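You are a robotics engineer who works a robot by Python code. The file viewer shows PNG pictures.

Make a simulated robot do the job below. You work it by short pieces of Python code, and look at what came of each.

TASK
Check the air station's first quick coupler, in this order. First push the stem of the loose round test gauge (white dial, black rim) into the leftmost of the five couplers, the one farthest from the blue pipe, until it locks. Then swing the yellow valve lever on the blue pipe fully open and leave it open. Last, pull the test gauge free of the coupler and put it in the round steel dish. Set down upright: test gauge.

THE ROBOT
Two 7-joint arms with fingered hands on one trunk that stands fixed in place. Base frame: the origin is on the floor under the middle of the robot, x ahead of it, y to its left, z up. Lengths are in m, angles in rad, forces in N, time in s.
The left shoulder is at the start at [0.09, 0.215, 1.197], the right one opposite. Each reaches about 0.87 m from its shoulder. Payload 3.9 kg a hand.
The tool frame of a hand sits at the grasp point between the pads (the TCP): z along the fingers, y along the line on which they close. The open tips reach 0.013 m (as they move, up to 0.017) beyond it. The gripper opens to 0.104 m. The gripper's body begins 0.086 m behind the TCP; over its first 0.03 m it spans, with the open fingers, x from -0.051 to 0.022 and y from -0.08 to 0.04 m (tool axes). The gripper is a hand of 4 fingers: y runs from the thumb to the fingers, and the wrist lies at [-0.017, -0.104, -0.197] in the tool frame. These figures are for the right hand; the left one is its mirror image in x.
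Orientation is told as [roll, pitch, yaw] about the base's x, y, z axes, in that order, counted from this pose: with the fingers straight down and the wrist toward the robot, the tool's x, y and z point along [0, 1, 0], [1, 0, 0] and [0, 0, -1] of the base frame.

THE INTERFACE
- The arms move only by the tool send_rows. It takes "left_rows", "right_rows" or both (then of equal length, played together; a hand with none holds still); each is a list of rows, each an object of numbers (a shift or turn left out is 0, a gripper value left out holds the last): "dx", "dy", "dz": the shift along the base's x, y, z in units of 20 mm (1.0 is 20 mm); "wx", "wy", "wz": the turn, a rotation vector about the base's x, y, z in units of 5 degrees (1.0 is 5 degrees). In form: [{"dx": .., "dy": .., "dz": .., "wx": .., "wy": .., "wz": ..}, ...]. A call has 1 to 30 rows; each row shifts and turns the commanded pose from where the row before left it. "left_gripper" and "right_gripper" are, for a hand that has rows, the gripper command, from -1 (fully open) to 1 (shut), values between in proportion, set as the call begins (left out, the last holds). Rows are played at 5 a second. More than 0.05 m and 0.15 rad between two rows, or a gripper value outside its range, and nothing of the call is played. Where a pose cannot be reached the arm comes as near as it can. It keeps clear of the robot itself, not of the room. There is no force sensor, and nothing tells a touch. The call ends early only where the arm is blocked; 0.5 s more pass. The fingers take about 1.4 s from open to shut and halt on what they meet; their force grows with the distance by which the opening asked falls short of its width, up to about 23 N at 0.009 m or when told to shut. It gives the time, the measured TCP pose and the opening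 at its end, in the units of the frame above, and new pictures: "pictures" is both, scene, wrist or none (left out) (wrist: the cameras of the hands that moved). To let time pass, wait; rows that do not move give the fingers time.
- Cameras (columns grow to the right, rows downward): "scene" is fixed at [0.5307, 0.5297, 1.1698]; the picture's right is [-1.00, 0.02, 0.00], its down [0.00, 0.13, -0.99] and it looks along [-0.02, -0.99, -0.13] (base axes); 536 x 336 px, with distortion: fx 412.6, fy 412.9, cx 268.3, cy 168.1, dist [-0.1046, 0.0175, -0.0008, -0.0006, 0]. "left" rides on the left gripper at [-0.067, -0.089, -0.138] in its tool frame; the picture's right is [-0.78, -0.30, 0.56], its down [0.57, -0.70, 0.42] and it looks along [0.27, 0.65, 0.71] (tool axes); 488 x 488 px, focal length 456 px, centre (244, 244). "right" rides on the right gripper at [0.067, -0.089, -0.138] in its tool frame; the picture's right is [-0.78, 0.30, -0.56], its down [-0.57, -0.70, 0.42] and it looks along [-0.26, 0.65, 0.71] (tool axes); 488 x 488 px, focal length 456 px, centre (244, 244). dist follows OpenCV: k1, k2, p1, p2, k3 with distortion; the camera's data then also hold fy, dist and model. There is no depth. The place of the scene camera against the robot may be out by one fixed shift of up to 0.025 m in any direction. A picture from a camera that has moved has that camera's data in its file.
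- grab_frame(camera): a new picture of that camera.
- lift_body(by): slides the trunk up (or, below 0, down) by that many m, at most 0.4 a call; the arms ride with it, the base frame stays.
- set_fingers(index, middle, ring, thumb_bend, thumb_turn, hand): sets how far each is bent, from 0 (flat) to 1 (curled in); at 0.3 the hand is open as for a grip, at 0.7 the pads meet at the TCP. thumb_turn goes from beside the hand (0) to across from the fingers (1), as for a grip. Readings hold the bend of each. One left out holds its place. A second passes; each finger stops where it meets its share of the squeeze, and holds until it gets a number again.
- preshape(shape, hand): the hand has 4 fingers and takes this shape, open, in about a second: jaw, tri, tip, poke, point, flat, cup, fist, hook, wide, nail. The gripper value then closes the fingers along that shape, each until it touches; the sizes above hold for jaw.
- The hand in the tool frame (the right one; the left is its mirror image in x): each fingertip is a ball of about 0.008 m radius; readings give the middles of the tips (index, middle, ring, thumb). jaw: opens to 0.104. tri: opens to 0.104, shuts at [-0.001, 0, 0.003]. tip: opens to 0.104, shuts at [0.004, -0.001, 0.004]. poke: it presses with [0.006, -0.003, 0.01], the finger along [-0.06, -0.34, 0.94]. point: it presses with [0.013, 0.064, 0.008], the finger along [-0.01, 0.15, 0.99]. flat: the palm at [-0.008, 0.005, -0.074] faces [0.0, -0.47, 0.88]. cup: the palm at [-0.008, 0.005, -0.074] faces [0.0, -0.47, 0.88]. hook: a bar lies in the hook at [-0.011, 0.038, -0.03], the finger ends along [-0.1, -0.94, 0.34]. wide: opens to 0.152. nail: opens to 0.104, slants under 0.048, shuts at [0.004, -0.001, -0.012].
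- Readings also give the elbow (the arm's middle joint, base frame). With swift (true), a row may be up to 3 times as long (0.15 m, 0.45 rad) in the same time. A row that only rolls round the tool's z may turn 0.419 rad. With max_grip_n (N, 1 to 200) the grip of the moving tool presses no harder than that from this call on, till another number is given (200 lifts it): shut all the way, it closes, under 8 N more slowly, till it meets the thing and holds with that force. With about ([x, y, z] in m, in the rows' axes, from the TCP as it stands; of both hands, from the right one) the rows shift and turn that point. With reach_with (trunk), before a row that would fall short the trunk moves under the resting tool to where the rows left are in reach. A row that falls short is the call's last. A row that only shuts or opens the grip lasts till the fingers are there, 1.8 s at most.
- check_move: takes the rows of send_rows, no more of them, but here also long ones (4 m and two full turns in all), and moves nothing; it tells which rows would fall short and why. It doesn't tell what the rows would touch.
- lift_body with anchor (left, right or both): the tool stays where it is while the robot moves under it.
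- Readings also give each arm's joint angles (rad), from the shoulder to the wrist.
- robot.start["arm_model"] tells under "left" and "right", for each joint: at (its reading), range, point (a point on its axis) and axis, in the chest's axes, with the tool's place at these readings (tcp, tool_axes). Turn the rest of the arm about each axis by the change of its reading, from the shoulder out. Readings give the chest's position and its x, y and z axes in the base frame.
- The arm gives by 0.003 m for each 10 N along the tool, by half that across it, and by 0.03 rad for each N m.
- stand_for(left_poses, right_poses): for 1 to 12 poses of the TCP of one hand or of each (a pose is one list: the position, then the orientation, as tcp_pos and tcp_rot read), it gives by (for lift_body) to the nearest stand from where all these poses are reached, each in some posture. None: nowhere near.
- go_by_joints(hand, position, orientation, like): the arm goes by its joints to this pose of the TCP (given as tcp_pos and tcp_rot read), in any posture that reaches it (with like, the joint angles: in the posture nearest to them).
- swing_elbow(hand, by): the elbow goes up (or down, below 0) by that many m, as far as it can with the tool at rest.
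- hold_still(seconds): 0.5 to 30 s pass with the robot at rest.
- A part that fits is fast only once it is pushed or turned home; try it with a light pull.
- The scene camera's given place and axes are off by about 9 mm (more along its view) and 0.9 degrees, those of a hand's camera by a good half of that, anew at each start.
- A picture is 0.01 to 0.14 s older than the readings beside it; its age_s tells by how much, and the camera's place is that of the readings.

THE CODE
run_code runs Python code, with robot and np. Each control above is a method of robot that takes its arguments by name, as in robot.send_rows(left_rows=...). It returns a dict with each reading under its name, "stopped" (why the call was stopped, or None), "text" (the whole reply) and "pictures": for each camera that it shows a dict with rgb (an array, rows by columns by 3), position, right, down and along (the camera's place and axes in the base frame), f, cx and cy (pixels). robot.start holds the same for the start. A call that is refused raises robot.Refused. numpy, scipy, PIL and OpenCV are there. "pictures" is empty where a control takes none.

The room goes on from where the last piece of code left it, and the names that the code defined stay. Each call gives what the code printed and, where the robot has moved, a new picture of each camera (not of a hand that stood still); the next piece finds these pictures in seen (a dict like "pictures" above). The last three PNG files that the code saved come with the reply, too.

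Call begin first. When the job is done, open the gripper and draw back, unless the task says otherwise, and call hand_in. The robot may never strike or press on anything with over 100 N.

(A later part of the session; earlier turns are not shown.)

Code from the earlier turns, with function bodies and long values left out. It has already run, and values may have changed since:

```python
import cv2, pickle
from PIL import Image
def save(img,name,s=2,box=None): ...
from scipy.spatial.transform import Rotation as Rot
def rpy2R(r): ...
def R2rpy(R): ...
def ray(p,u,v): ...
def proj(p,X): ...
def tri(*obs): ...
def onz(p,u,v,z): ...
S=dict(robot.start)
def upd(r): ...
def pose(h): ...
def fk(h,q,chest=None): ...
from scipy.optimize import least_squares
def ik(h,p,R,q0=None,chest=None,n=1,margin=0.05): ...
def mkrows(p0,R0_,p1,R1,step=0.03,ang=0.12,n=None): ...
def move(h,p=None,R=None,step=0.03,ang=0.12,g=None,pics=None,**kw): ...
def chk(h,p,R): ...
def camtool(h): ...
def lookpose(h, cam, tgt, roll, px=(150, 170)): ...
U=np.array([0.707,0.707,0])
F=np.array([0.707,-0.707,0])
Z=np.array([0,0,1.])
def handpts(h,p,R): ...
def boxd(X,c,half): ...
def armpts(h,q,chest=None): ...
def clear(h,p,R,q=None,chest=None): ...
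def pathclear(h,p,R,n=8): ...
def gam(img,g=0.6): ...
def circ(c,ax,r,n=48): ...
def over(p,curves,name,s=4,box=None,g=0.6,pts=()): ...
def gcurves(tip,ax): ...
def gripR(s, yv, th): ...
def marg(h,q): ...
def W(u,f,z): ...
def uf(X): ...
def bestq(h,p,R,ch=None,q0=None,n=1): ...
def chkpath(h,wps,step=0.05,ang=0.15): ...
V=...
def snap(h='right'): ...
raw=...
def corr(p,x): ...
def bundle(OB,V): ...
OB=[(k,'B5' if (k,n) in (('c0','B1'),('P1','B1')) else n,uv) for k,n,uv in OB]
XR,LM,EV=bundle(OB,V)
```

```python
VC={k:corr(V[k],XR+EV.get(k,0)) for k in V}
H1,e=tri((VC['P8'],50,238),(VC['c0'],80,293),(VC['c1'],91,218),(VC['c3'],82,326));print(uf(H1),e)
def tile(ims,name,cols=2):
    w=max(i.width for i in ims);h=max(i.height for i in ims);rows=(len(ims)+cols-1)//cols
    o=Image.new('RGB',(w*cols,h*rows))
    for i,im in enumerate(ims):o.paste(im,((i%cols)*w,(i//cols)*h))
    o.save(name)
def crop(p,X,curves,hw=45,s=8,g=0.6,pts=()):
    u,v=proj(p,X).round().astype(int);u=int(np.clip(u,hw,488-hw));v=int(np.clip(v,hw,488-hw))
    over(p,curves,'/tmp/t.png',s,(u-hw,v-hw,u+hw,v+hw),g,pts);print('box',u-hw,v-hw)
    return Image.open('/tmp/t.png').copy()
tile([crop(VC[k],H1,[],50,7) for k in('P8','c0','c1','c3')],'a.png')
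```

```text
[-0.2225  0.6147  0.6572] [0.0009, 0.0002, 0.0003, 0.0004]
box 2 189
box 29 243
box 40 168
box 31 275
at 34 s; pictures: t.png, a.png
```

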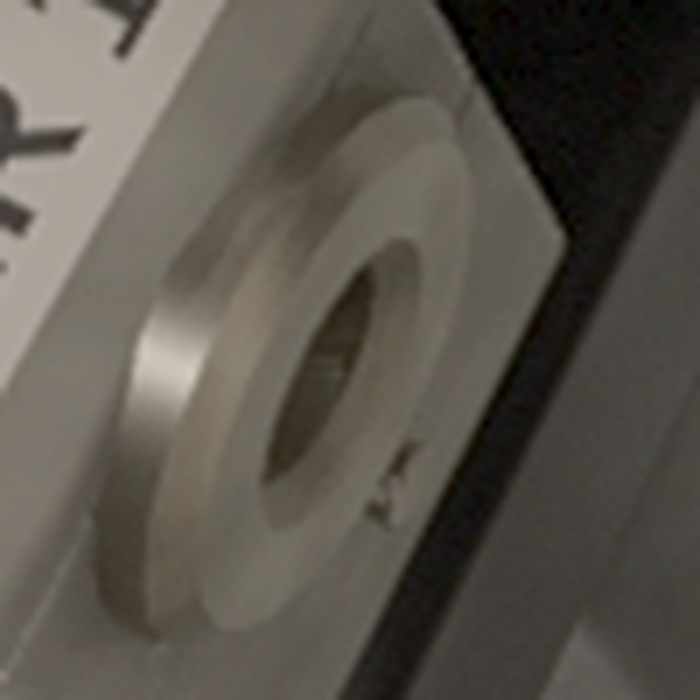

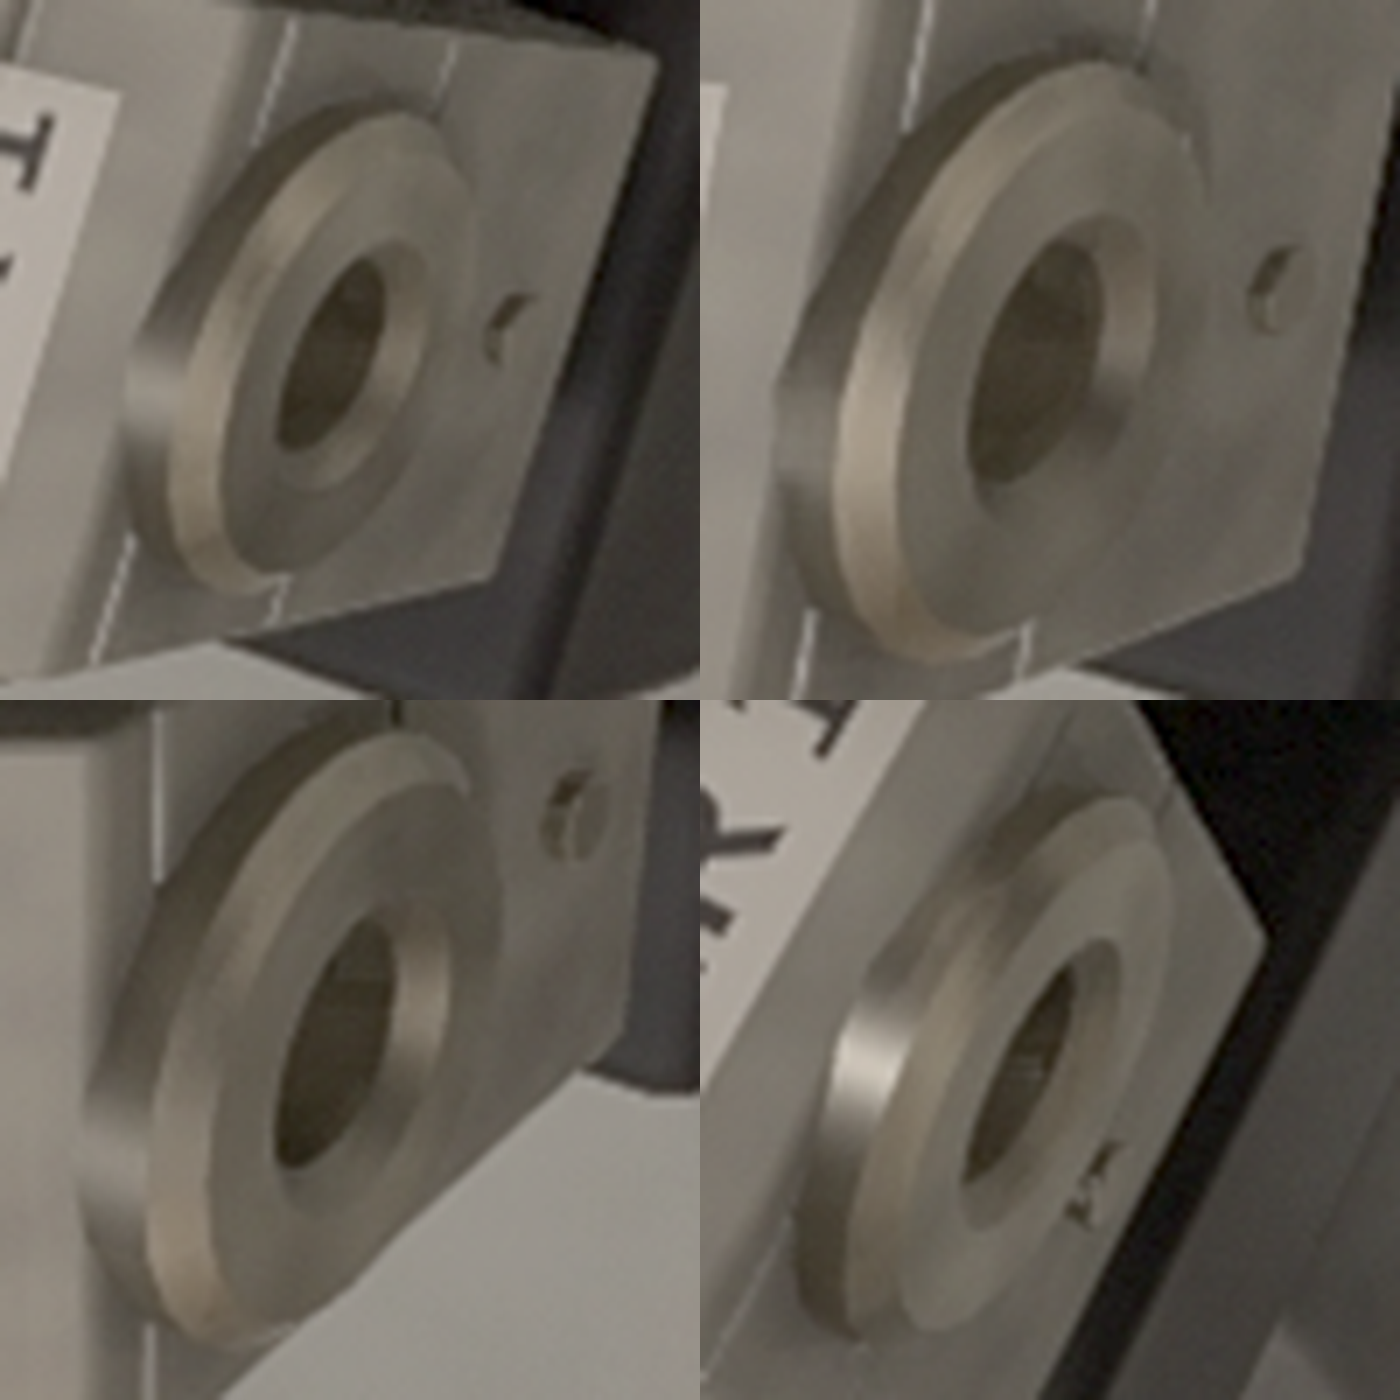

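```python
E_={
'P8':((2,189),(0,0),[[(400,241),(428,290),(420,370),(385,440),(320,490),(278,440),(290,360),(340,280)],[(218,500),(232,400),(275,290),(340,195),(410,155),(270,575),(228,545)],[(168,480),(185,380),(235,260),(300,170),(390,112),(235,595),(185,550)]]),
'c0':((29,243),(700,0),[[(1110,216),(1155,290),(1140,380),(1090,470),(1015,515),(968,450),(990,340),(1045,250)],[(897,500),(905,400),(945,270),(1010,165),(1100,108),(915,600),(970,645)],[(835,480),(850,370),(900,240),(970,130),(1085,60),(850,590),(930,660)]]),
'c1':((40,168),(0,700),[[(410,897),(448,980),(430,1080),(385,1160),(315,1210),(275,1140),(300,1020),(350,935)],[(208,1180),(225,1060),(280,920),(350,825),(430,780),(225,1290)],[(147,1180),(160,1060),(215,900),(290,795),(395,730),(165,1290),(230,1345)]]),
'c3':((31,275),(0,0),[[(400,238),(422,285),(405,380),(355,470),(285,530),(262,485),(295,370),(350,280)],[(200,570),(225,450),(290,310),(370,190),(440,140),(470,200),(240,632)],[(147,590),(170,450),(240,290),(330,160),(420,97)]])}
def projN(p,X):
    d=np.array(X)-p['position'];c=d@np.array([p['right'],p['down'],p['along']]).T
    return np.c_[p['f']*c[:,0]/c[:,2]+p['cx'],p['f']*c[:,1]/c[:,2]+p['cy']]
def cdist(p,c,ax,r,uvs):
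    P=projN(p,circ(c,ax,r,180));a=P[:-1];d=P[1:]-a;out=[]
    cen=P.mean(0)
    for uv in uvs:
        t=np.clip(((uv-a)*d).sum(1)/(d*d).sum(1),0,1);q=a+t[:,None]*d;i=np.argmin(((q-uv)**2).sum(1))
        n=np.array([d[i,1],-d[i,0]]);n/=np.linalg.norm(n);n*=np.sign(n@(q[i]-cen));out.append(n@(uv-q[i]))
    return np.array(out)
def ringf(x):
    ax=F+x[3]*U+x[4]*Z;ax/=np.linalg.norm(ax);r=[]
    for k,(b,o,L) in E_.items():
        for j,pts in enumerate(L):
            uv=(np.array(pts)-o)/7+b-0.5
            r.append(cdist(VC[k],x[:3]-ax*(x[8] if j==2 else 0),ax,x[5+j],uv))
    return np.concatenate(r)
s=least_squares(ringf,np.r_[H1,0,0,0.007,0.013,0.015,0.0015],x_scale=0.001)
print(uf(s.x[:3]),s.x[3:],np.sqrt(np.mean(s.fun**2)),np.sqrt(np.diag(np.linalg.inv(s.jac.T@s.jac)))*0.5)
H1=s.x[:3].copy();AX=F+s.x[3]*U+s.x[4]*Z;AX/=np.linalg.norm(AX)
cv=[circ(H1,AX,s.x[5]),circ(H1,AX,s.x[6]),circ(H1-AX*s.x[8],AX,s.x[7]),circ(H1-AX*0.0015,AX,s.x[5]-0.0015)]
tile([crop(VC[k],H1,cv,50,7) for k in('P8','c0','c1','c2')],'a.png')
import os;os.remove('/tmp/t.png')
```

```text
[-0.2238  0.6143  0.6551] [ 0.0077 -0.0035  0.0088  0.0153  0.0171  0.0022] 0.4086805872764141 [0.0001 0.     0.0001 0.0039 0.0046 0.0001 0.0001 0.0001 0.0001]
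box 2 191
box 31 245
box 42 168
box 63 198
at 34 s; pictures: a.png
```

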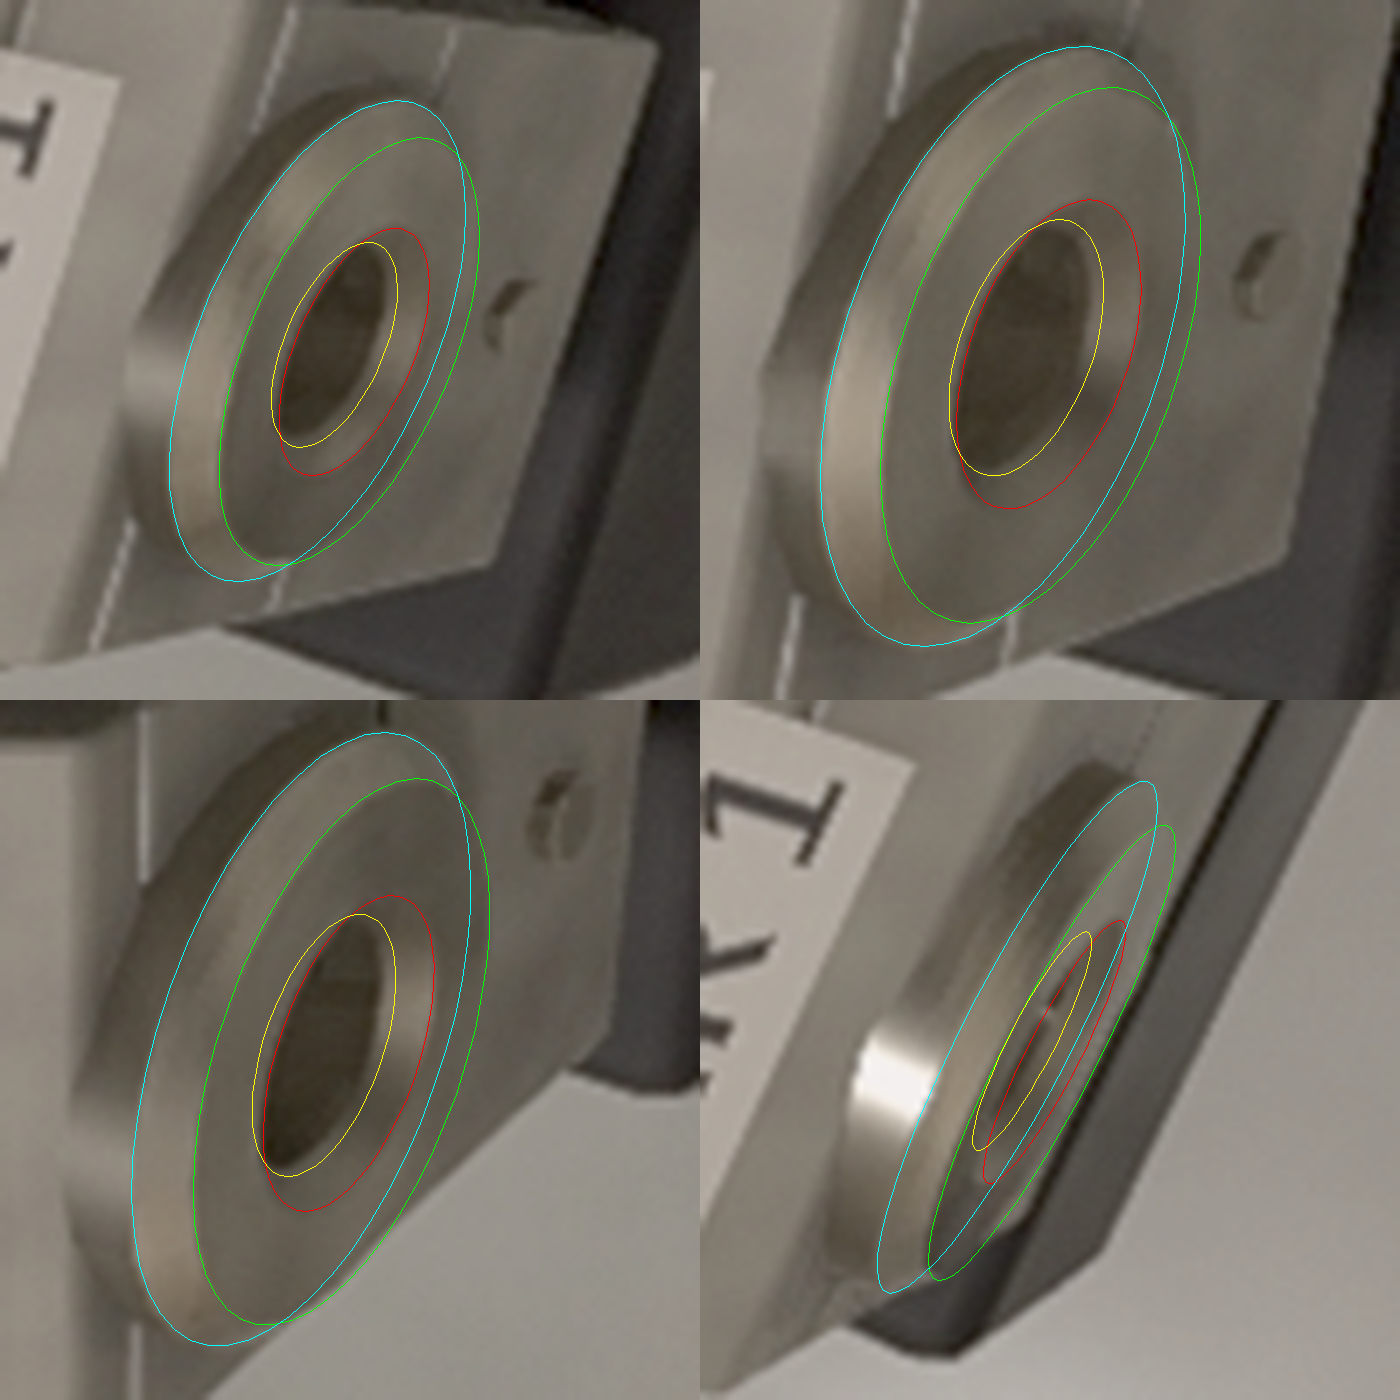

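```python
AX=F+0.012*U;AX/=np.linalg.norm(AX)
move('right',H1+W(0.0,0.09,0.03),rpy2R(np.radians([20,35,45])),step=0.02,ang=0.08)
upd(robot.lift_body(by=0.19))
G0,e=tri((VC['P3'],155,100),(VC['P0'],46.5,211));print(G0,e)
def pickR(psi,th): return gripR(-Z,[-np.sin(psi),np.cos(psi),0],th)
for psd in (-15,0,15,30,45,60):
    R=pickR(np.radians(psd),np.radians(30))
    for nm,p in(('pick',np.array([0.45,-0.38,0.979])),('dish',np.array([0.555,-0.29,0.982]))):
        for dz in(0,0.1):
            ch=np.array([0.001,0,1.172+dz])
            e,q=bestq('right',p,R,ch,[-0.5,1.2,0.7,1.6,2,-1.2,-1.5])
            print(psd,nm,dz,round(e,3),round(marg('right',q),2),q.round(2),fk('right',q,ch)[2][3].round(2))
```

```text
right at [ 0.3387 -0.6567  0.6861] [0.352 0.605 0.783] err [-1.1 -0.4  1. ] 0.43 w 0.1036 q [0.136, 1.407, -0.145, 1.164, 1.611, -1.717, -0.911]
[ 0.4509 -0.3832  0.9928] [0.0002, 0.0002]
-15 pick 0 0.0 0.01 [-0.68  0.79  0.56  2.5   1.4  -0.75 -1.58] [-0.08 -0.43  1.02]
-15 pick 0.1 0.0 0.16 [-0.57  0.43  0.38  2.36  1.28 -0.89 -1.91] [-0.07 -0.34  1.05]
-15 dish 0 0.0 0.2 [-0.47  2.27  0.15  2.31  2.58  0.37 -1.8 ] [ 0.14 -0.45  1.34]
-15 dish 0.1 0.0 0.44 [-0.15  1.28 -0.45  2.07 -0.14 -0.15 -0.04] [ 0.07 -0.5   1.17]
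0 pick 0 0.0 0.19 [-0.65  0.91  0.66  2.33  1.9  -0.91 -1.98] [-0.06 -0.45  1.04]
0 pick 0.1 0.0 0.31 [-0.53  0.63  0.46  2.2   1.69 -1.02 -2.18] [-0.05 -0.4   1.07]
0 dish 0 0.0 0.29 [-0.28  1.74  0.07  2.23  2.21 -0.18 -1.9 ] [ 0.08 -0.51  1.22]
0 dish 0.1 0.0 0.38 [-0.2   0.72  0.07  2.13  1.34 -0.81 -1.85] [ 0.04 -0.42  1.06]
15 pick 0 0.0 0.38 [-0.47  0.92  0.65  2.13  2.08 -1.23 -2.2 ] [-0.02 -0.46  1.03]
15 pick 0.1 0.0 0.5 [-0.42  0.74  0.48  2.02  1.91 -1.27 -2.38] [-0.02 -0.42  1.08]
15 dish 0 0.0 0.44 [-0.11  1.22  0.16  2.07  2.03 -0.84 -2.05] [ 0.08 -0.5   1.07]
15 dish 0.1 0.0 0.55 [-0.1   0.9   0.07  1.96  1.8  -0.95 -2.2 ] [ 0.07 -0.45  1.09]
30 pick 0 0.0 0.53 [-0.32  1.02  0.57  1.92  2.23 -1.47 -2.38] [ 0.02 -0.48  1.04]
30 pick 0.1 0.0 0.45 [-0.28  0.87  0.41  1.81  2.06 -1.49 -2.55] [ 0.02 -0.45  1.1 ]
30 dish 0 0.0 0.65 [ 0.09  1.03  0.16  1.87  2.06 -1.27 -2.23] [ 0.12 -0.47  1.03]
30 dish 0.1 0.0 0.6 [ 0.06  0.85  0.09  1.75  1.92 -1.29 -2.41] [ 0.12 -0.44  1.09]
45 pick 0 0.0 0.34 [-0.16  1.17  0.39  1.71  2.37 -1.67 -2.56] [ 0.07 -0.49  1.07]
45 pick 0.1 0.0 0.28 [-0.11  1.    0.26  1.61  2.18 -1.69 -2.72] [ 0.07 -0.47  1.12]
45 dish 0 0.0 0.49 [ 0.3   1.08  0.01  1.63  2.22 -1.52 -2.43] [ 0.17 -0.47  1.05]
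45 dish 0.1 0.0 0.4 [ 0.25  0.91 -0.03  1.51  2.06 -1.54 -2.6 ] [ 0.16 -0.45  1.11]
60 pick 0 0.0 0.15 [ 0.09  1.3   0.09  1.51  2.48 -1.86 -2.76] [ 0.12 -0.5   1.1 ]
60 pick 0.1 0.0 0.11 [ 0.11  1.1   0.02  1.41  2.24 -1.88 -2.89] [ 0.12 -0.48  1.15]
60 dish 0 0.0 0.27 [ 0.57  1.13 -0.27  1.37  2.36 -1.74 -2.65] [ 0.21 -0.47  1.09]
60 dish 0.1 0.0 0.2 [ 0.49  0.94 -0.25  1.24  2.15 -1.77 -2.8 ] [ 0.22 -0.44  1.14]
at 39 s; pictures: scene, right, left
```

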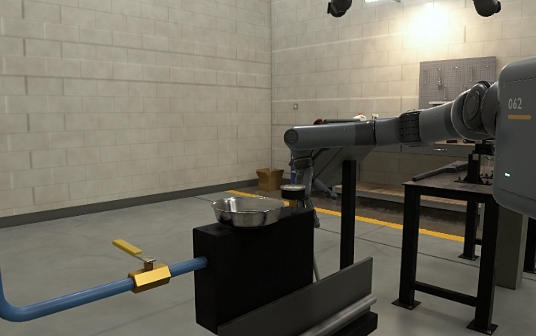

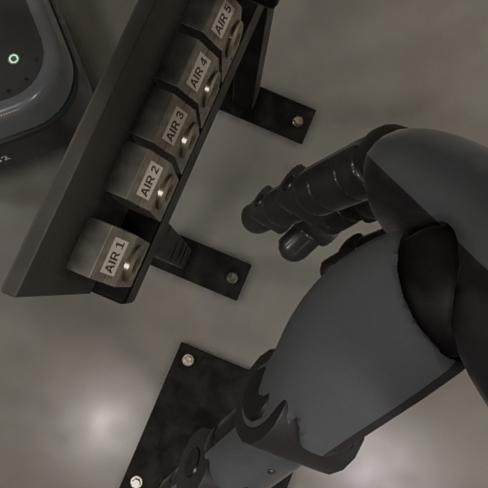

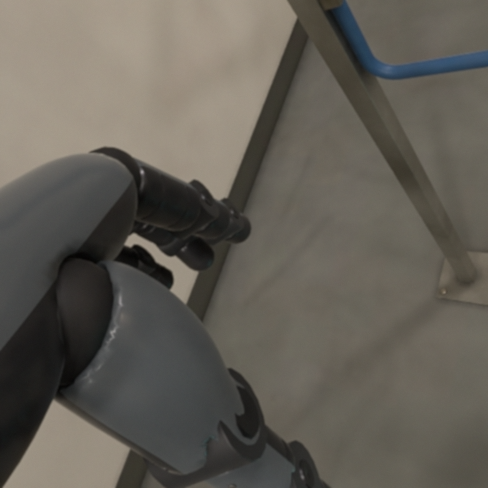

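```python
TH=np.radians(30);PSI=np.radians(28)
RP=pickR(PSI,TH);GC=np.array([0.4509,-0.3832,0.980])
p=GC-RP[:,2]*0.11
wp=np.array([0.34,-0.56,1.02]);Rw=Rot.from_rotvec(0.5*Rot.from_matrix(RP@pose('right')[1].T).as_rotvec()).as_matrix()@pose('right')[1]
print(p,chkpath('right',[(wp,Rw),(p,RP)]))
pathclear('right',wp,Rw,4)
```

```text
[ 0.3668 -0.4279  1.035 ] every row is in reach
0.25 0.0 {}
0.5 0.0 {}
0.75 0.0 {}
1.0 0.0 {}
at 39 s; pictures: scene
```

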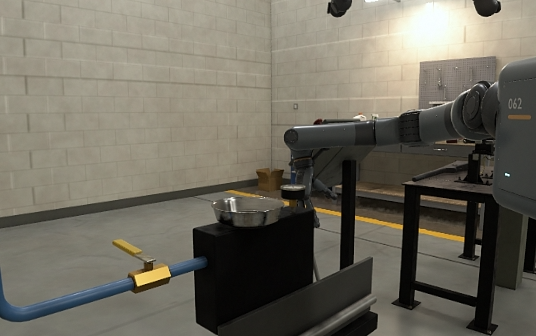

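```python
move('right',wp,Rw);pathclear('right',p,RP,4);move('right',p,RP)
r=upd(robot.preshape(shape='tri',hand='right'));print(S['right_width'],S['right_fingertips'],S['right_bend'])
for g in(-0.5,-0.25,-0.05,0.1,-0.6):
    upd(robot.send_rows(right_rows=[{}]*4,right_gripper=g));print(g,S['right_width'],S['right_fingertips'],S['right_bend'])
V['g0']=snap()
```

```text
right at [ 0.3379 -0.5602  1.0219] [-0.267  0.077  1.325] err [-2.1 -0.2  1.9] 0.49 w 0.1036 q [-0.593, 1.192, 0.998, 1.838, 1.965, -1.721, -1.45]
0.25 0.0 {}
0.5 0.0 {'gauge': 0.072}
0.75 0.0 {'gauge': 0.063}
1.0 0.0 {'gauge': 0.066}
right at [ 0.3666 -0.4289  1.0332] [-1.049 -0.006  2.064] err [-0.2 -1.  -1.8] 0.44 w 0.1036 q [-0.396, 0.834, 0.949, 2.0, 2.271, -1.78, -2.22]
0.1037 [[0.0119, 0.0587, 0.0029], [-0.0111, 0.0599, 0.0037], [-0.0301, -0.0066, -0.049], [-0.0007, -0.0604, 0.0012]] [0.3, 0.3, 0.92, 0.3, 0.98]
-0.5 0.078 [[0.0115, 0.0464, 0.0041], [-0.0105, 0.0463, 0.0041], [-0.0299, -0.0072, -0.0533], [0.0004, -0.0477, 0.0031]] [0.4, 0.4, 0.95, 0.4, 0.99]
-0.25 0.0642 [[0.0094, 0.0401, 0.004], [-0.0111, 0.04, 0.0041], [-0.0299, -0.0072, -0.0533], [0.0002, -0.0411, 0.0024]] [0.45, 0.45, 0.95, 0.45, 0.99]
-0.05 0.0534 [[0.0099, 0.0356, 0.0038], [-0.0117, 0.0346, 0.0041], [-0.0299, -0.0072, -0.0533], [-0.0006, -0.0361, 0.0033]] [0.49, 0.49, 0.95, 0.5, 1.0]
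0.1 0.0467 [[0.0104, 0.0311, 0.0046], [-0.0111, 0.0322, 0.0036], [-0.0299, -0.0072, -0.0533], [0.0007, -0.0316, 0.0031]] [0.52, 0.52, 0.95, 0.51, 1.0]
-0.6 0.0834 [[0.011, 0.0487, 0.0034], [-0.0111, 0.0498, 0.0043], [-0.0299, -0.0072, -0.0533], [-0.0011, -0.0505, 0.0032]] [0.38, 0.38, 0.95, 0.39, 0.99]
at 52 s; pictures: scene, right
```

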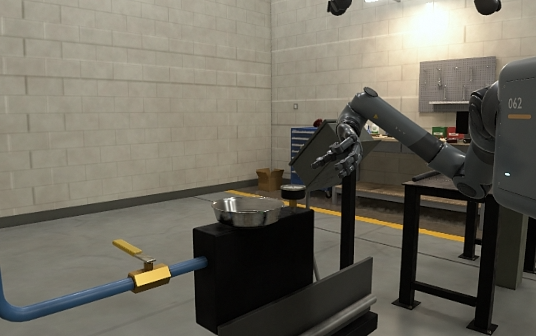

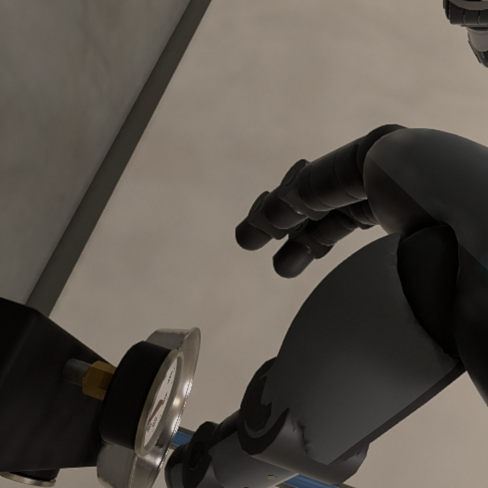

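```python
move('right',GC-RP[:,2]*0.06-Z*0.015,RP,step=0.015,g=-1)
V['g1']=snap()
for k in('g0','g1'):VC[k]=corr(V[k],XR)
def crop(p,X,curves,hw=45,s=8,g=0.6,pts=()):
    u,v=proj(p,X).round().astype(int);u=int(np.clip(u,hw,488-hw));v=int(np.clip(v,hw,488-hw))
    over(p,curves,'/tmp/t.png',s,(u-hw,v-hw,u+hw,v+hw),g,pts);print('box',u-hw,v-hw)
    im=Image.open('/tmp/t.png').copy();os.remove('/tmp/t.png');return im
GM=[(0.0,0.006),(0.014,0.006),(0.014,0.0095),(0.035,0.0275),(0.056,0.0275),(0.0585,0.030)]
tip=np.array([0.4509,-0.3832,0.9345])
crop(VC['g1'],tip+Z*0.03,gcurves(tip,Z),100,6,0.5).save('a.png')
crop(VC['g0'],tip+Z*0.03,gcurves(tip,Z),75,8,0.5).save('b.png')
crop(VC['P3'],tip+Z*0.035,gcurves(tip,Z),75,8,0.5).save('c.png')
```

```text
right at [ 0.4059 -0.4088  0.9953] [-1.051 -0.003  2.058] err [ 0.9 -1.2  0.3] 0.29 w 0.0961 q [-0.337, 0.822, 0.775, 1.991, 2.155, -1.674, -2.274]
box 75 266
box 37 308
box 52 58
at 54 s; pictures: scene, right, a.png, b.png, c.png
```

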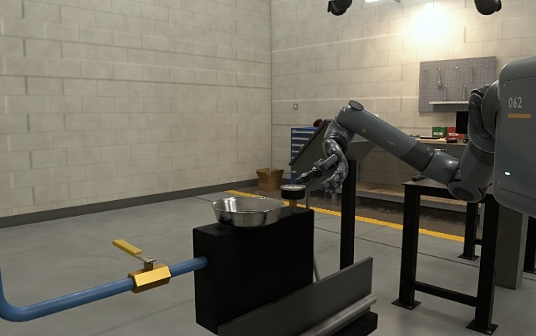

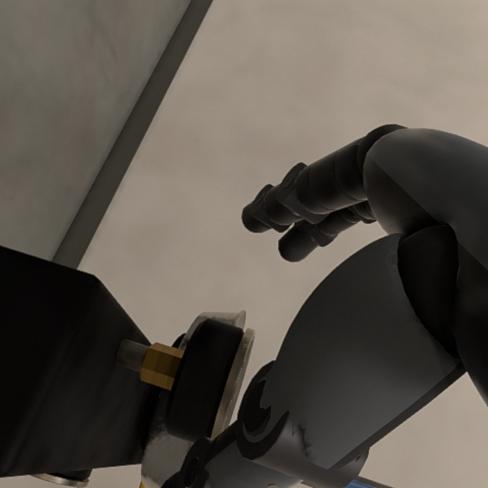

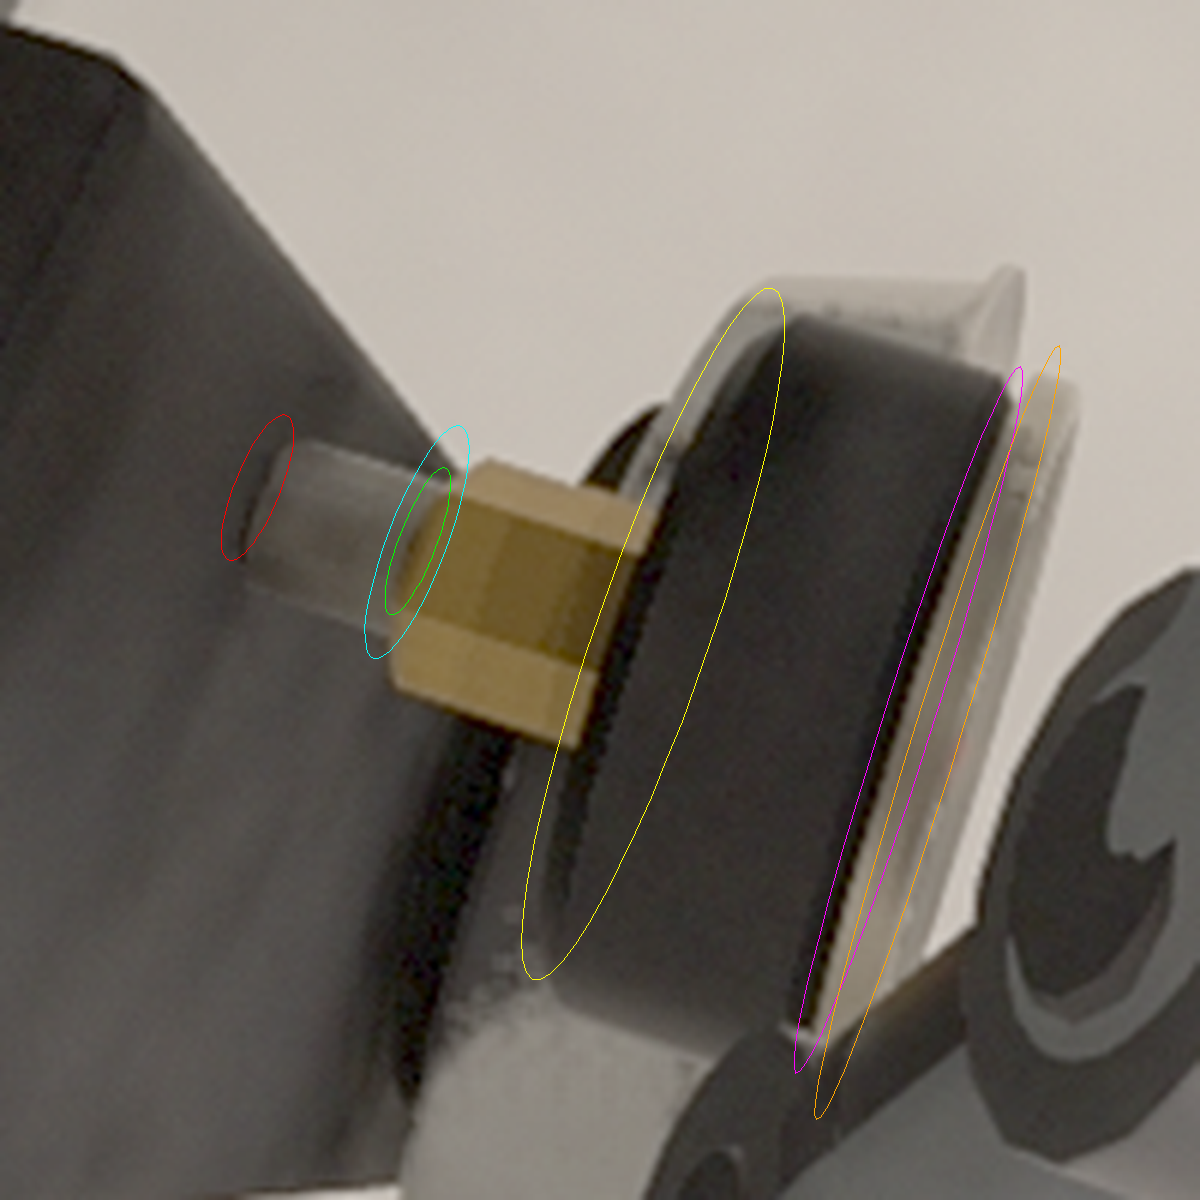

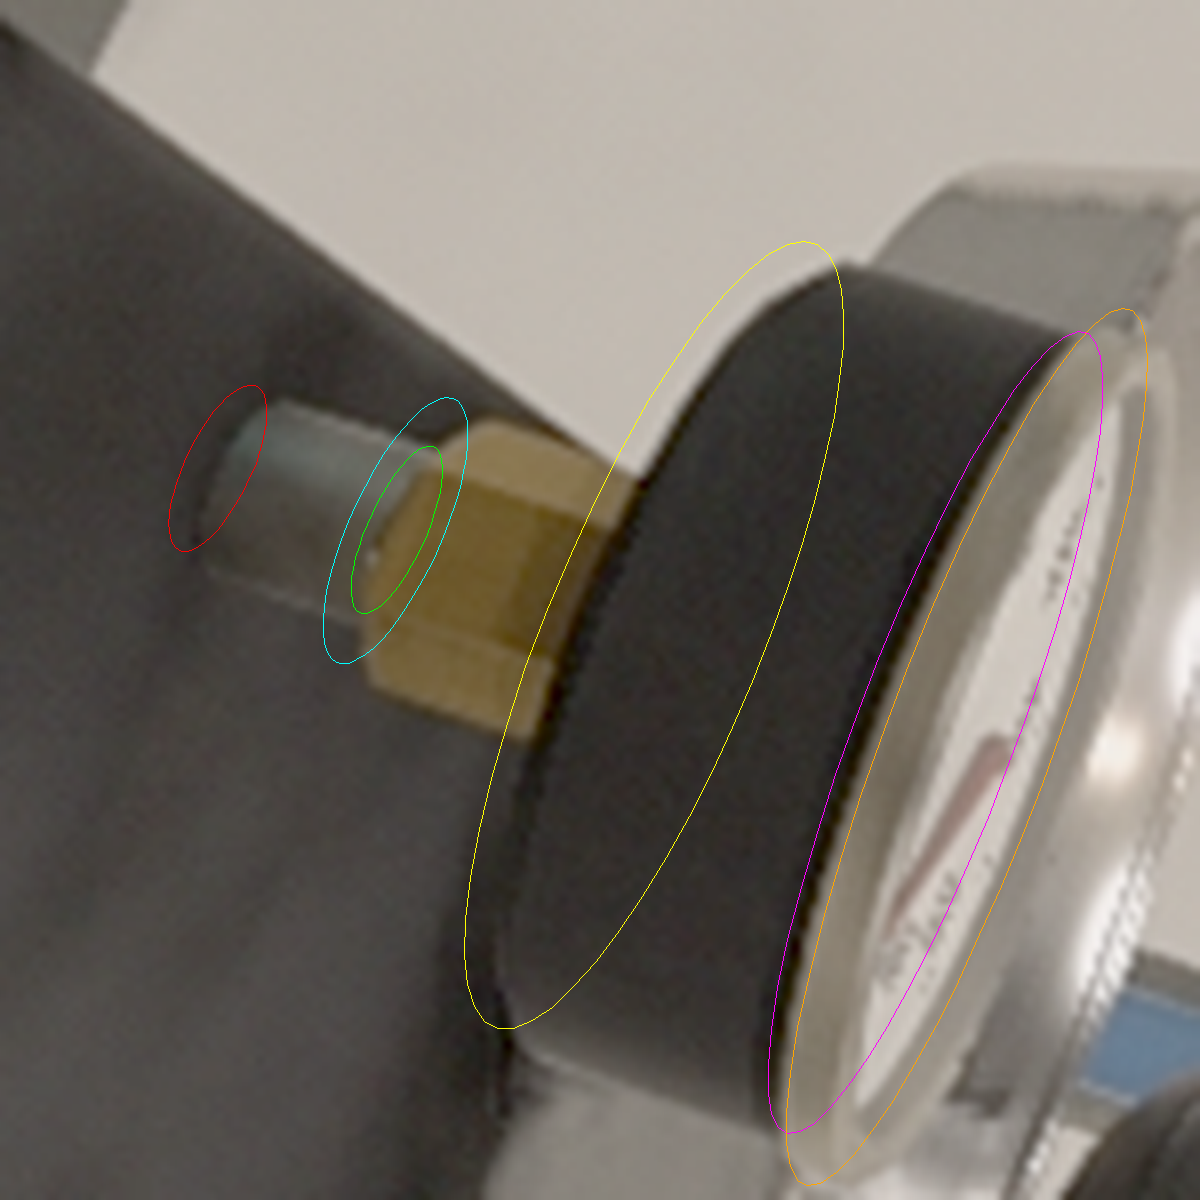

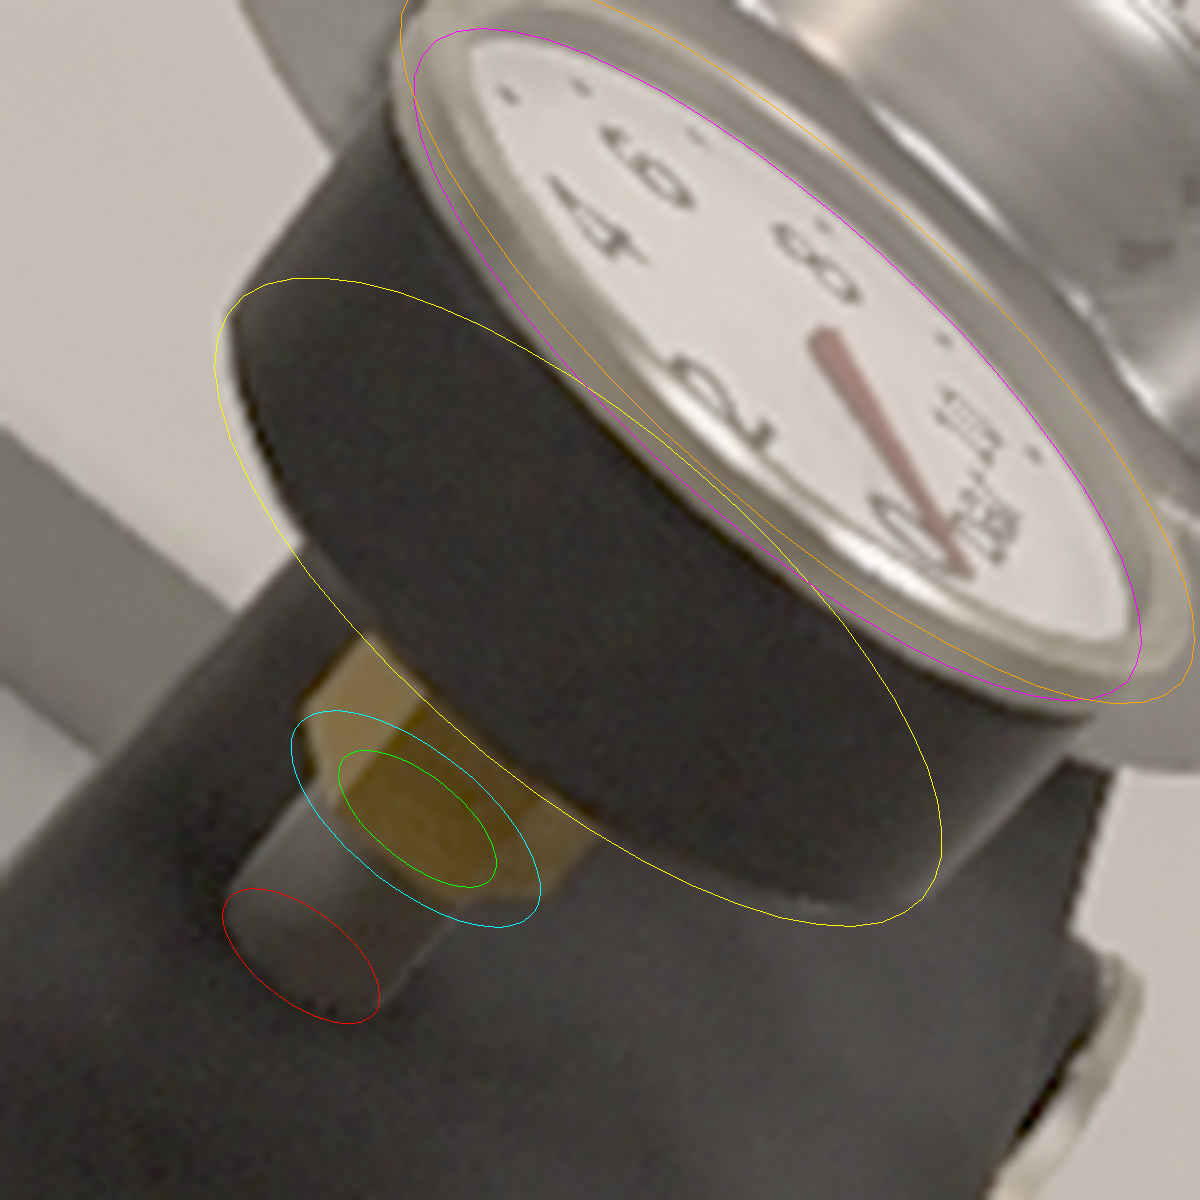

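```python
raw2={'g1':((75,266),6,{'hA':(487,460),'hB':(448,490),'hC':(398,605),'hD':(392,685)}),
'g0':((37,308),8,{'hA':(492,418),'hB':(437,467),'hC':(365,603),'hD':(370,682),'hub':(997,745)}),
'P3':((52,58),8,{'hA':(303,708),'hB':(335,803),'hC':(465,897),'hD':(548,893),'hub':(825,338),'d5':(507,95),'d6':(580,87),'d7':(697,137),'d8':(822,224),'d9':(942,339),'d10':(1033,455)}),
'P0':((0,150),6,{'hub':(280,366),'d5':(52,381),'d6':(57,296),'d7':(110,232),'d8':(195,198),'d9':(293,205),'d10':(383,245)})}
OB2=list(OB)
for k,(b,s_,d) in raw2.items():
    for n,uv in d.items():OB2.append((k,n,np.array(uv)/s_+b-0.5))
XR2,LM2,EV2=bundle(OB2,V)
for n in LM2:print(n,LM2[n],uf(LM2[n]))
for k in EV2:print(k,EV2[k]*1000)
```

```text
x [ 0.002   0.0003 -0.0016  0.0016  0.0017  0.002 ] sd [0.0012 0.0008 0.0011 0.002  0.002  0.003 ] rms px 0.5314310081146189
1BL [ 0.2597 -0.5961  0.6763] [-0.2378  0.6051  0.6763]
1BR [ 0.2809 -0.5743  0.6759] [-0.2074  0.6046  0.6759]
1TL [ 0.2508 -0.5887  0.6797] [-0.2389  0.5935  0.6797]
1TR [ 0.2738 -0.5676  0.6844] [-0.2077  0.5949  0.6844]
2BL [ 0.3079 -0.5466  0.6718] [-0.1688  0.6041  0.6718]
2BR [ 0.3294 -0.5245  0.6712] [-0.1379  0.6037  0.6712]
2TL [ 0.3019 -0.5403  0.6825] [-0.1685  0.5955  0.6825]
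2TR [ 0.3232 -0.5191  0.6823] [-0.1385  0.5955  0.6823]
3BL [ 0.3448 -0.5087  0.6664] [-0.1159  0.6034  0.6664]
3BR [ 0.3659 -0.4874  0.6688] [-0.0859  0.6033  0.6688]
3TL [ 0.338  -0.5022  0.6763] [-0.1161  0.594   0.6763]
3TR [ 0.3597 -0.4828  0.6811] [-0.087   0.5956  0.6811]
B1 [ 0.2011 -0.7587 -0.0093] [-0.3942  0.6786 -0.0093]
B2 [ 0.007  -0.9537  0.0121] [-0.6694  0.6792  0.0121]
B3 [ 0.6498 -0.3384  0.004 ] [0.2201 0.6987 0.004 ]
B4 [ 0.3673 -0.6214  0.0374] [-0.1796  0.699   0.0374]
B5 [ 0.4044 -0.9591 -0.0039] [-0.3921  0.964  -0.0039]
d10 [ 0.4742 -0.3817  0.9917] [0.0654 0.6051 0.9917]
d5 [ 0.4358 -0.3659  0.9919] [0.0494 0.5668 0.9919]
d6 [ 0.4447 -0.3604  0.9918] [0.0596 0.5692 0.9918]
d7 [ 0.4552 -0.3597  0.9919] [0.0675 0.5761 0.9919]
d8 [ 0.4648 -0.3634  0.9919] [0.0717 0.5856 0.9919]
d9 [ 0.4716 -0.3715  0.9918] [0.0708 0.5961 0.9918]
hA [ 0.4454 -0.3746  0.9503] [0.05   0.5798 0.9503]
hB [ 0.4428 -0.3842  0.9507] [0.0414 0.5847 0.9507]
hC [ 0.4503 -0.3903  0.9502] [0.0424 0.5943 0.9502]
hD [ 0.4598 -0.3874  0.9498] [0.0512 0.599  0.9498]
hub [ 0.4516 -0.3822  0.9938] [0.049  0.5895 0.9938]
P0 [-0.0066 -0.0106 -0.0016  0.0401 -0.0294  0.0309]
P1 [ 0.0007  0.0112 -0.0027 -0.2375  0.0002 -0.0632]
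P2 [ 0.0268  0.0229 -0.0068 -0.3561  0.4165  0.2637]
P3 [ 0.0924 -0.0334  0.065   0.0307  0.4068  0.2172]
P6 [-0.0826 -0.0177 -0.0104  0.3493 -1.2783  0.4625]
P7 [ 0.2637 -0.215  -0.0312 -0.2152 -0.0717 -0.5528]
P8 [-0.4174  0.1479 -0.163   0.2459 -0.3176 -0.2329]
c0 [-0.3132  0.1057 -0.125  -0.0485 -0.5985 -0.9445]
c1 [ 0.31   -0.2174  0.0715  0.0423  0.3774  0.5785]
c2 [ 0.0629  0.2679 -0.1663 -0.0631  0.7336  0.6981]
c3 [ 0.0841  0.0527  0.4515 -0.0848  0.6093 -0.4017]
g0 [-0.1013  0.0782 -0.0594 -0.3687 -0.4444 -0.0769]
g1 [ 0.0652 -0.1924  0.0136  0.7383  0.1803  0.0712]
at 54 s; pictures: none, as the robot has not moved
```

```python
XR=XR2;VC={k:corr(V[k],XR+EV2.get(k,0)) for k in V}
s=least_squares(ringf,np.r_[H1,0,0,0.007,0.013,0.015,0.0015],x_scale=0.001);H1=s.x[:3].copy();print(uf(H1),s.x[3:],np.sqrt(np.mean(s.fun**2)))
GE={'g1':((75,266),6,{'tip':[(295,440),(268,470),(250,520),(243,570)],'cb':[(790,320),(740,370),(680,460),(630,580),(580,740),(545,880),(545,960)],'ct':[(1008,390),(960,545),(900,740),(840,940),(815,1025)]}),
'g0':((37,308),8,{'tip':[(275,402),(235,425),(210,480),(200,540)],'cb':[(840,265),(760,305),(700,375),(640,480),(560,680),(505,860),(500,1000)],'ct':[(1075,335),(1020,400),(940,560),(860,770),(800,970),(785,1090)]}),
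'P3':((52,58),8,{'tip':[(228,900),(240,950),(290,1005),(350,1022)],'cb':[(228,320),(245,420),(305,545),(430,695),(600,820),(780,900),(900,905)],'ct':[(392,120),(440,230),(560,380),(720,540),(900,660),(1050,715)]})}
def gf(x):
    r=[]
    for k,(b,s_,d) in GE.items():
        for n,pts in d.items():
            z,rad={'tip':(x[2],x[5]),'cb':(x[3],x[6]),'ct':(x[4],x[7])}[n]
            r.append(cdist(VC[k],[x[0],x[1],z],Z,rad,np.array(pts)/s_+b-0.5))
    return np.r_[np.concatenate(r),(x[:2]-[0.4519,-0.3819])/0.0003]
s=least_squares(gf,[0.452,-0.382,0.936,0.97,0.99,0.006,0.0275,0.028],x_scale=0.001);print(s.x,np.sqrt(np.mean(s.fun**2)))
x=s.x;tip=np.array([x[0],x[1],x[2]])
GM=[(0.0,x[5]),(0.9502-x[2],0.006),(0.9502-x[2],0.0097),(x[3]-x[2],x[6]),(x[4]-x[2],x[7]),(0.9955-x[2],0.0285)];print(GM)
tile([crop(VC['g1'],tip+Z*0.03,gcurves(tip,Z),90,4,0.5),crop(VC['g0'],tip+Z*0.03,gcurves(tip,Z),72,5,0.5),crop(VC['P3'],tip+Z*0.035,gcurves(tip,Z),90,4,0.5),crop(VC['P0'],tip+Z*0.035,gcurves(tip,Z),60,6,0.5)],'a.png')
```

```text
[-0.2227  0.6141  0.6547] [ 0.0069 -0.0035  0.0089  0.0153  0.0172  0.0022] 0.4179816062346943
[ 0.4517 -0.3816  0.9356  0.9706  0.9897  0.0059  0.0271  0.0269] 1.0903769774448957
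[(0.0, np.float64(0.005933763271438401)), (np.float64(0.014642724416090713), 0.006), (np.float64(0.014642724416090713), 0.0097), (np.float64(0.03506996374433957), np.float64(0.02707778734278047)), (np.float64(0.05412875688819674), np.float64(0.026870321169283114)), (np.float64(0.05994272441609072), 0.0285)]
box 88 279
box 43 312
box 37 42
box 0 166
at 54 s; pictures: a.png
```

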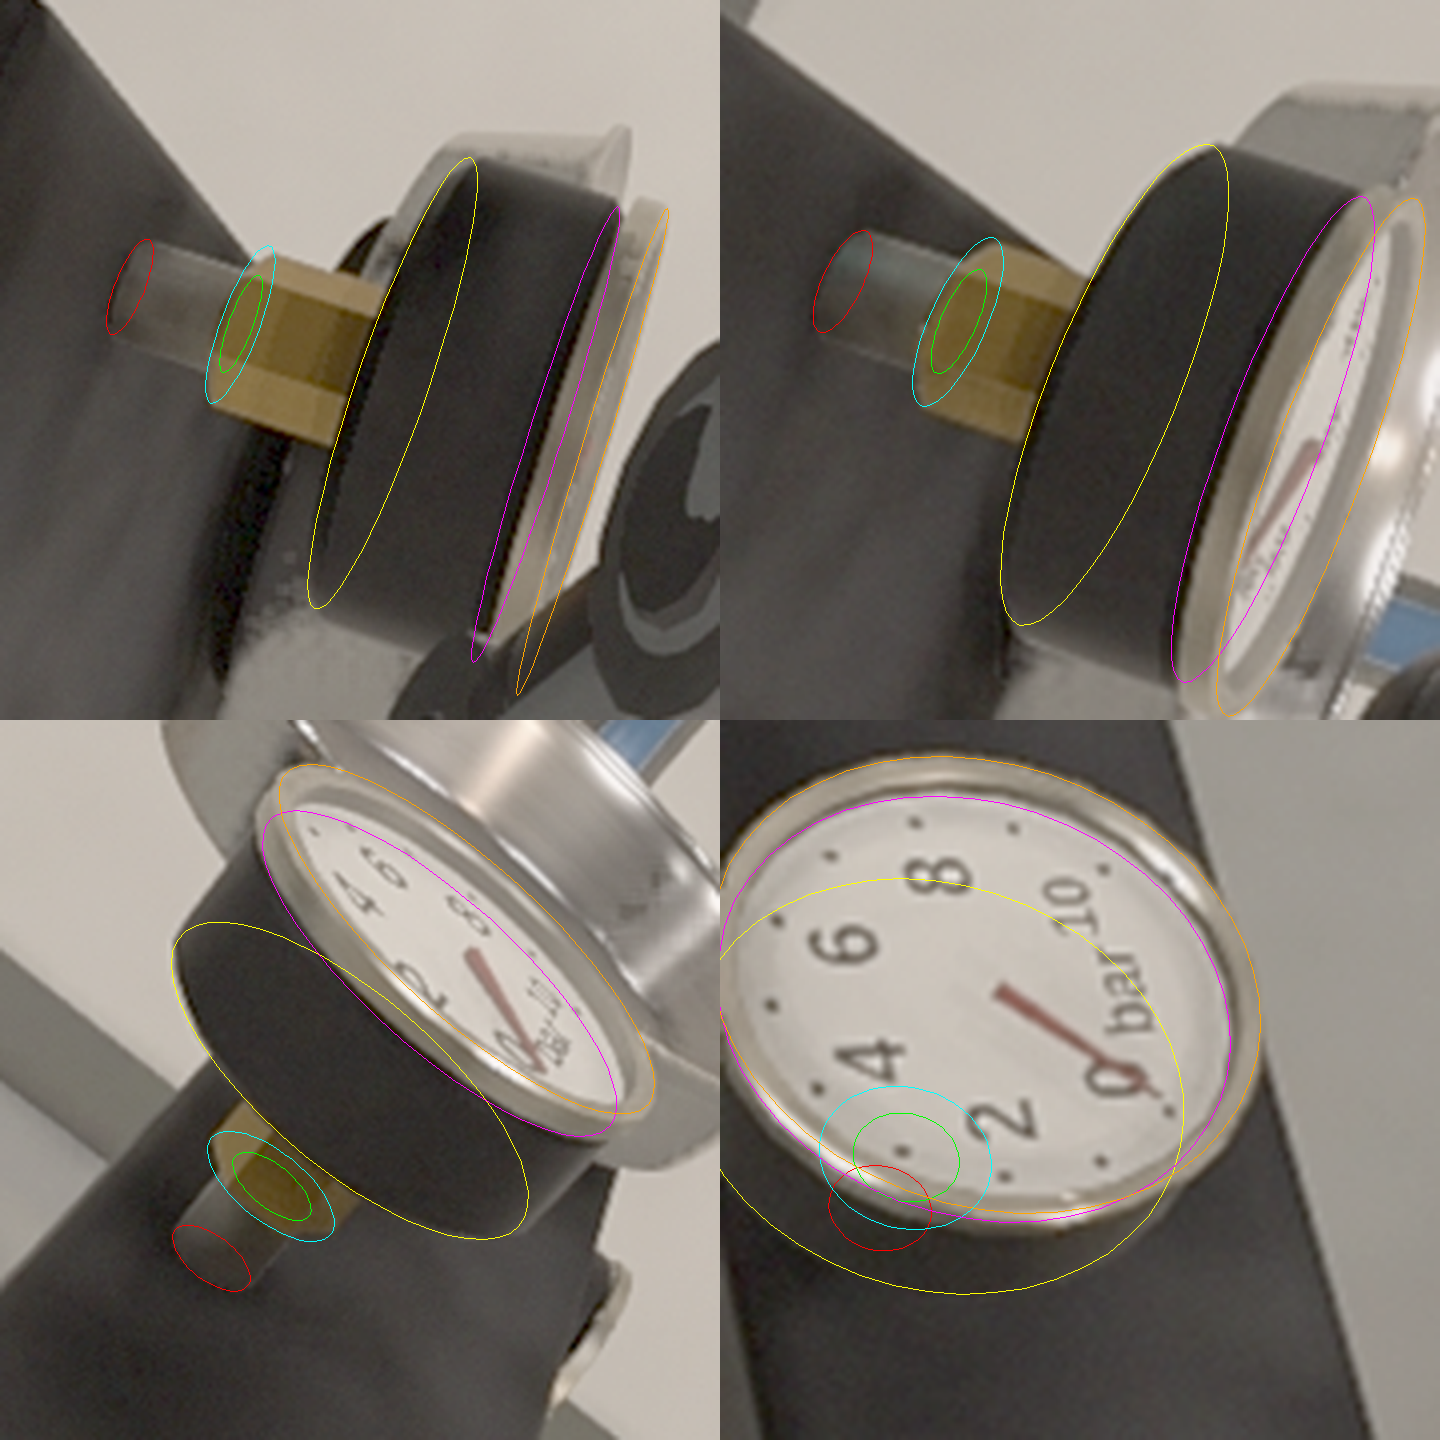

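```python
def goto(h,p,R,tol=0.0007,**kw):
    move(h,p,R,**kw)
    for i in range(2):
        p1,R1=pose(h)
        if np.linalg.norm(p1-p)<tol and Rot.from_matrix(R1@R.T).magnitude()<0.006:break
        move(h,p,R)
GC=np.array([0.4517,-0.3816,0.9812]);GT=np.array([-0.0003,0,0.0035])
pg=GC-RP@GT
move('right',pg-RP[:,2]*0.035,RP,step=0.01,g=-1)
move('right',pg,RP,step=0.006)
upd(robot.send_rows(right_rows=[{}]*3,right_gripper=-0.35));print(pose('right')[0]-pg,S['right_width'],S['right_fingertips'])
V['g2']=snap();VC['g2']=corr(V['g2'],XR)
crop(VC['g2'],tip+Z*0.03,gcurves(tip,Z),150,4,0.5).save('a.png')
```

```text
right at [ 0.4224 -0.3961  0.9987] [-1.045  0.003  2.057] err [ 0.3  1.2 -1.5] 0.26 w 0.0961 q [-0.298, 0.84, 0.735, 2.002, 2.133, -1.641, -2.244]
right at [ 0.4492 -0.3834  0.9836] [-1.045  0.003  2.058] err [ 0.3 -0.3  0.9] 0.23 w 0.0961 q [-0.234, 0.841, 0.634, 1.972, 2.073, -1.592, -2.257]
[-0.0002 -0.0003  0.0012] 0.0708 [[0.0116, 0.0421, 0.0042], [-0.0103, 0.0433, 0.0039], [-0.0297, -0.0075, -0.0528], [0.0002, -0.0444, 0.0028]]
box 52 179
at 61 s; pictures: scene, right, a.png
```

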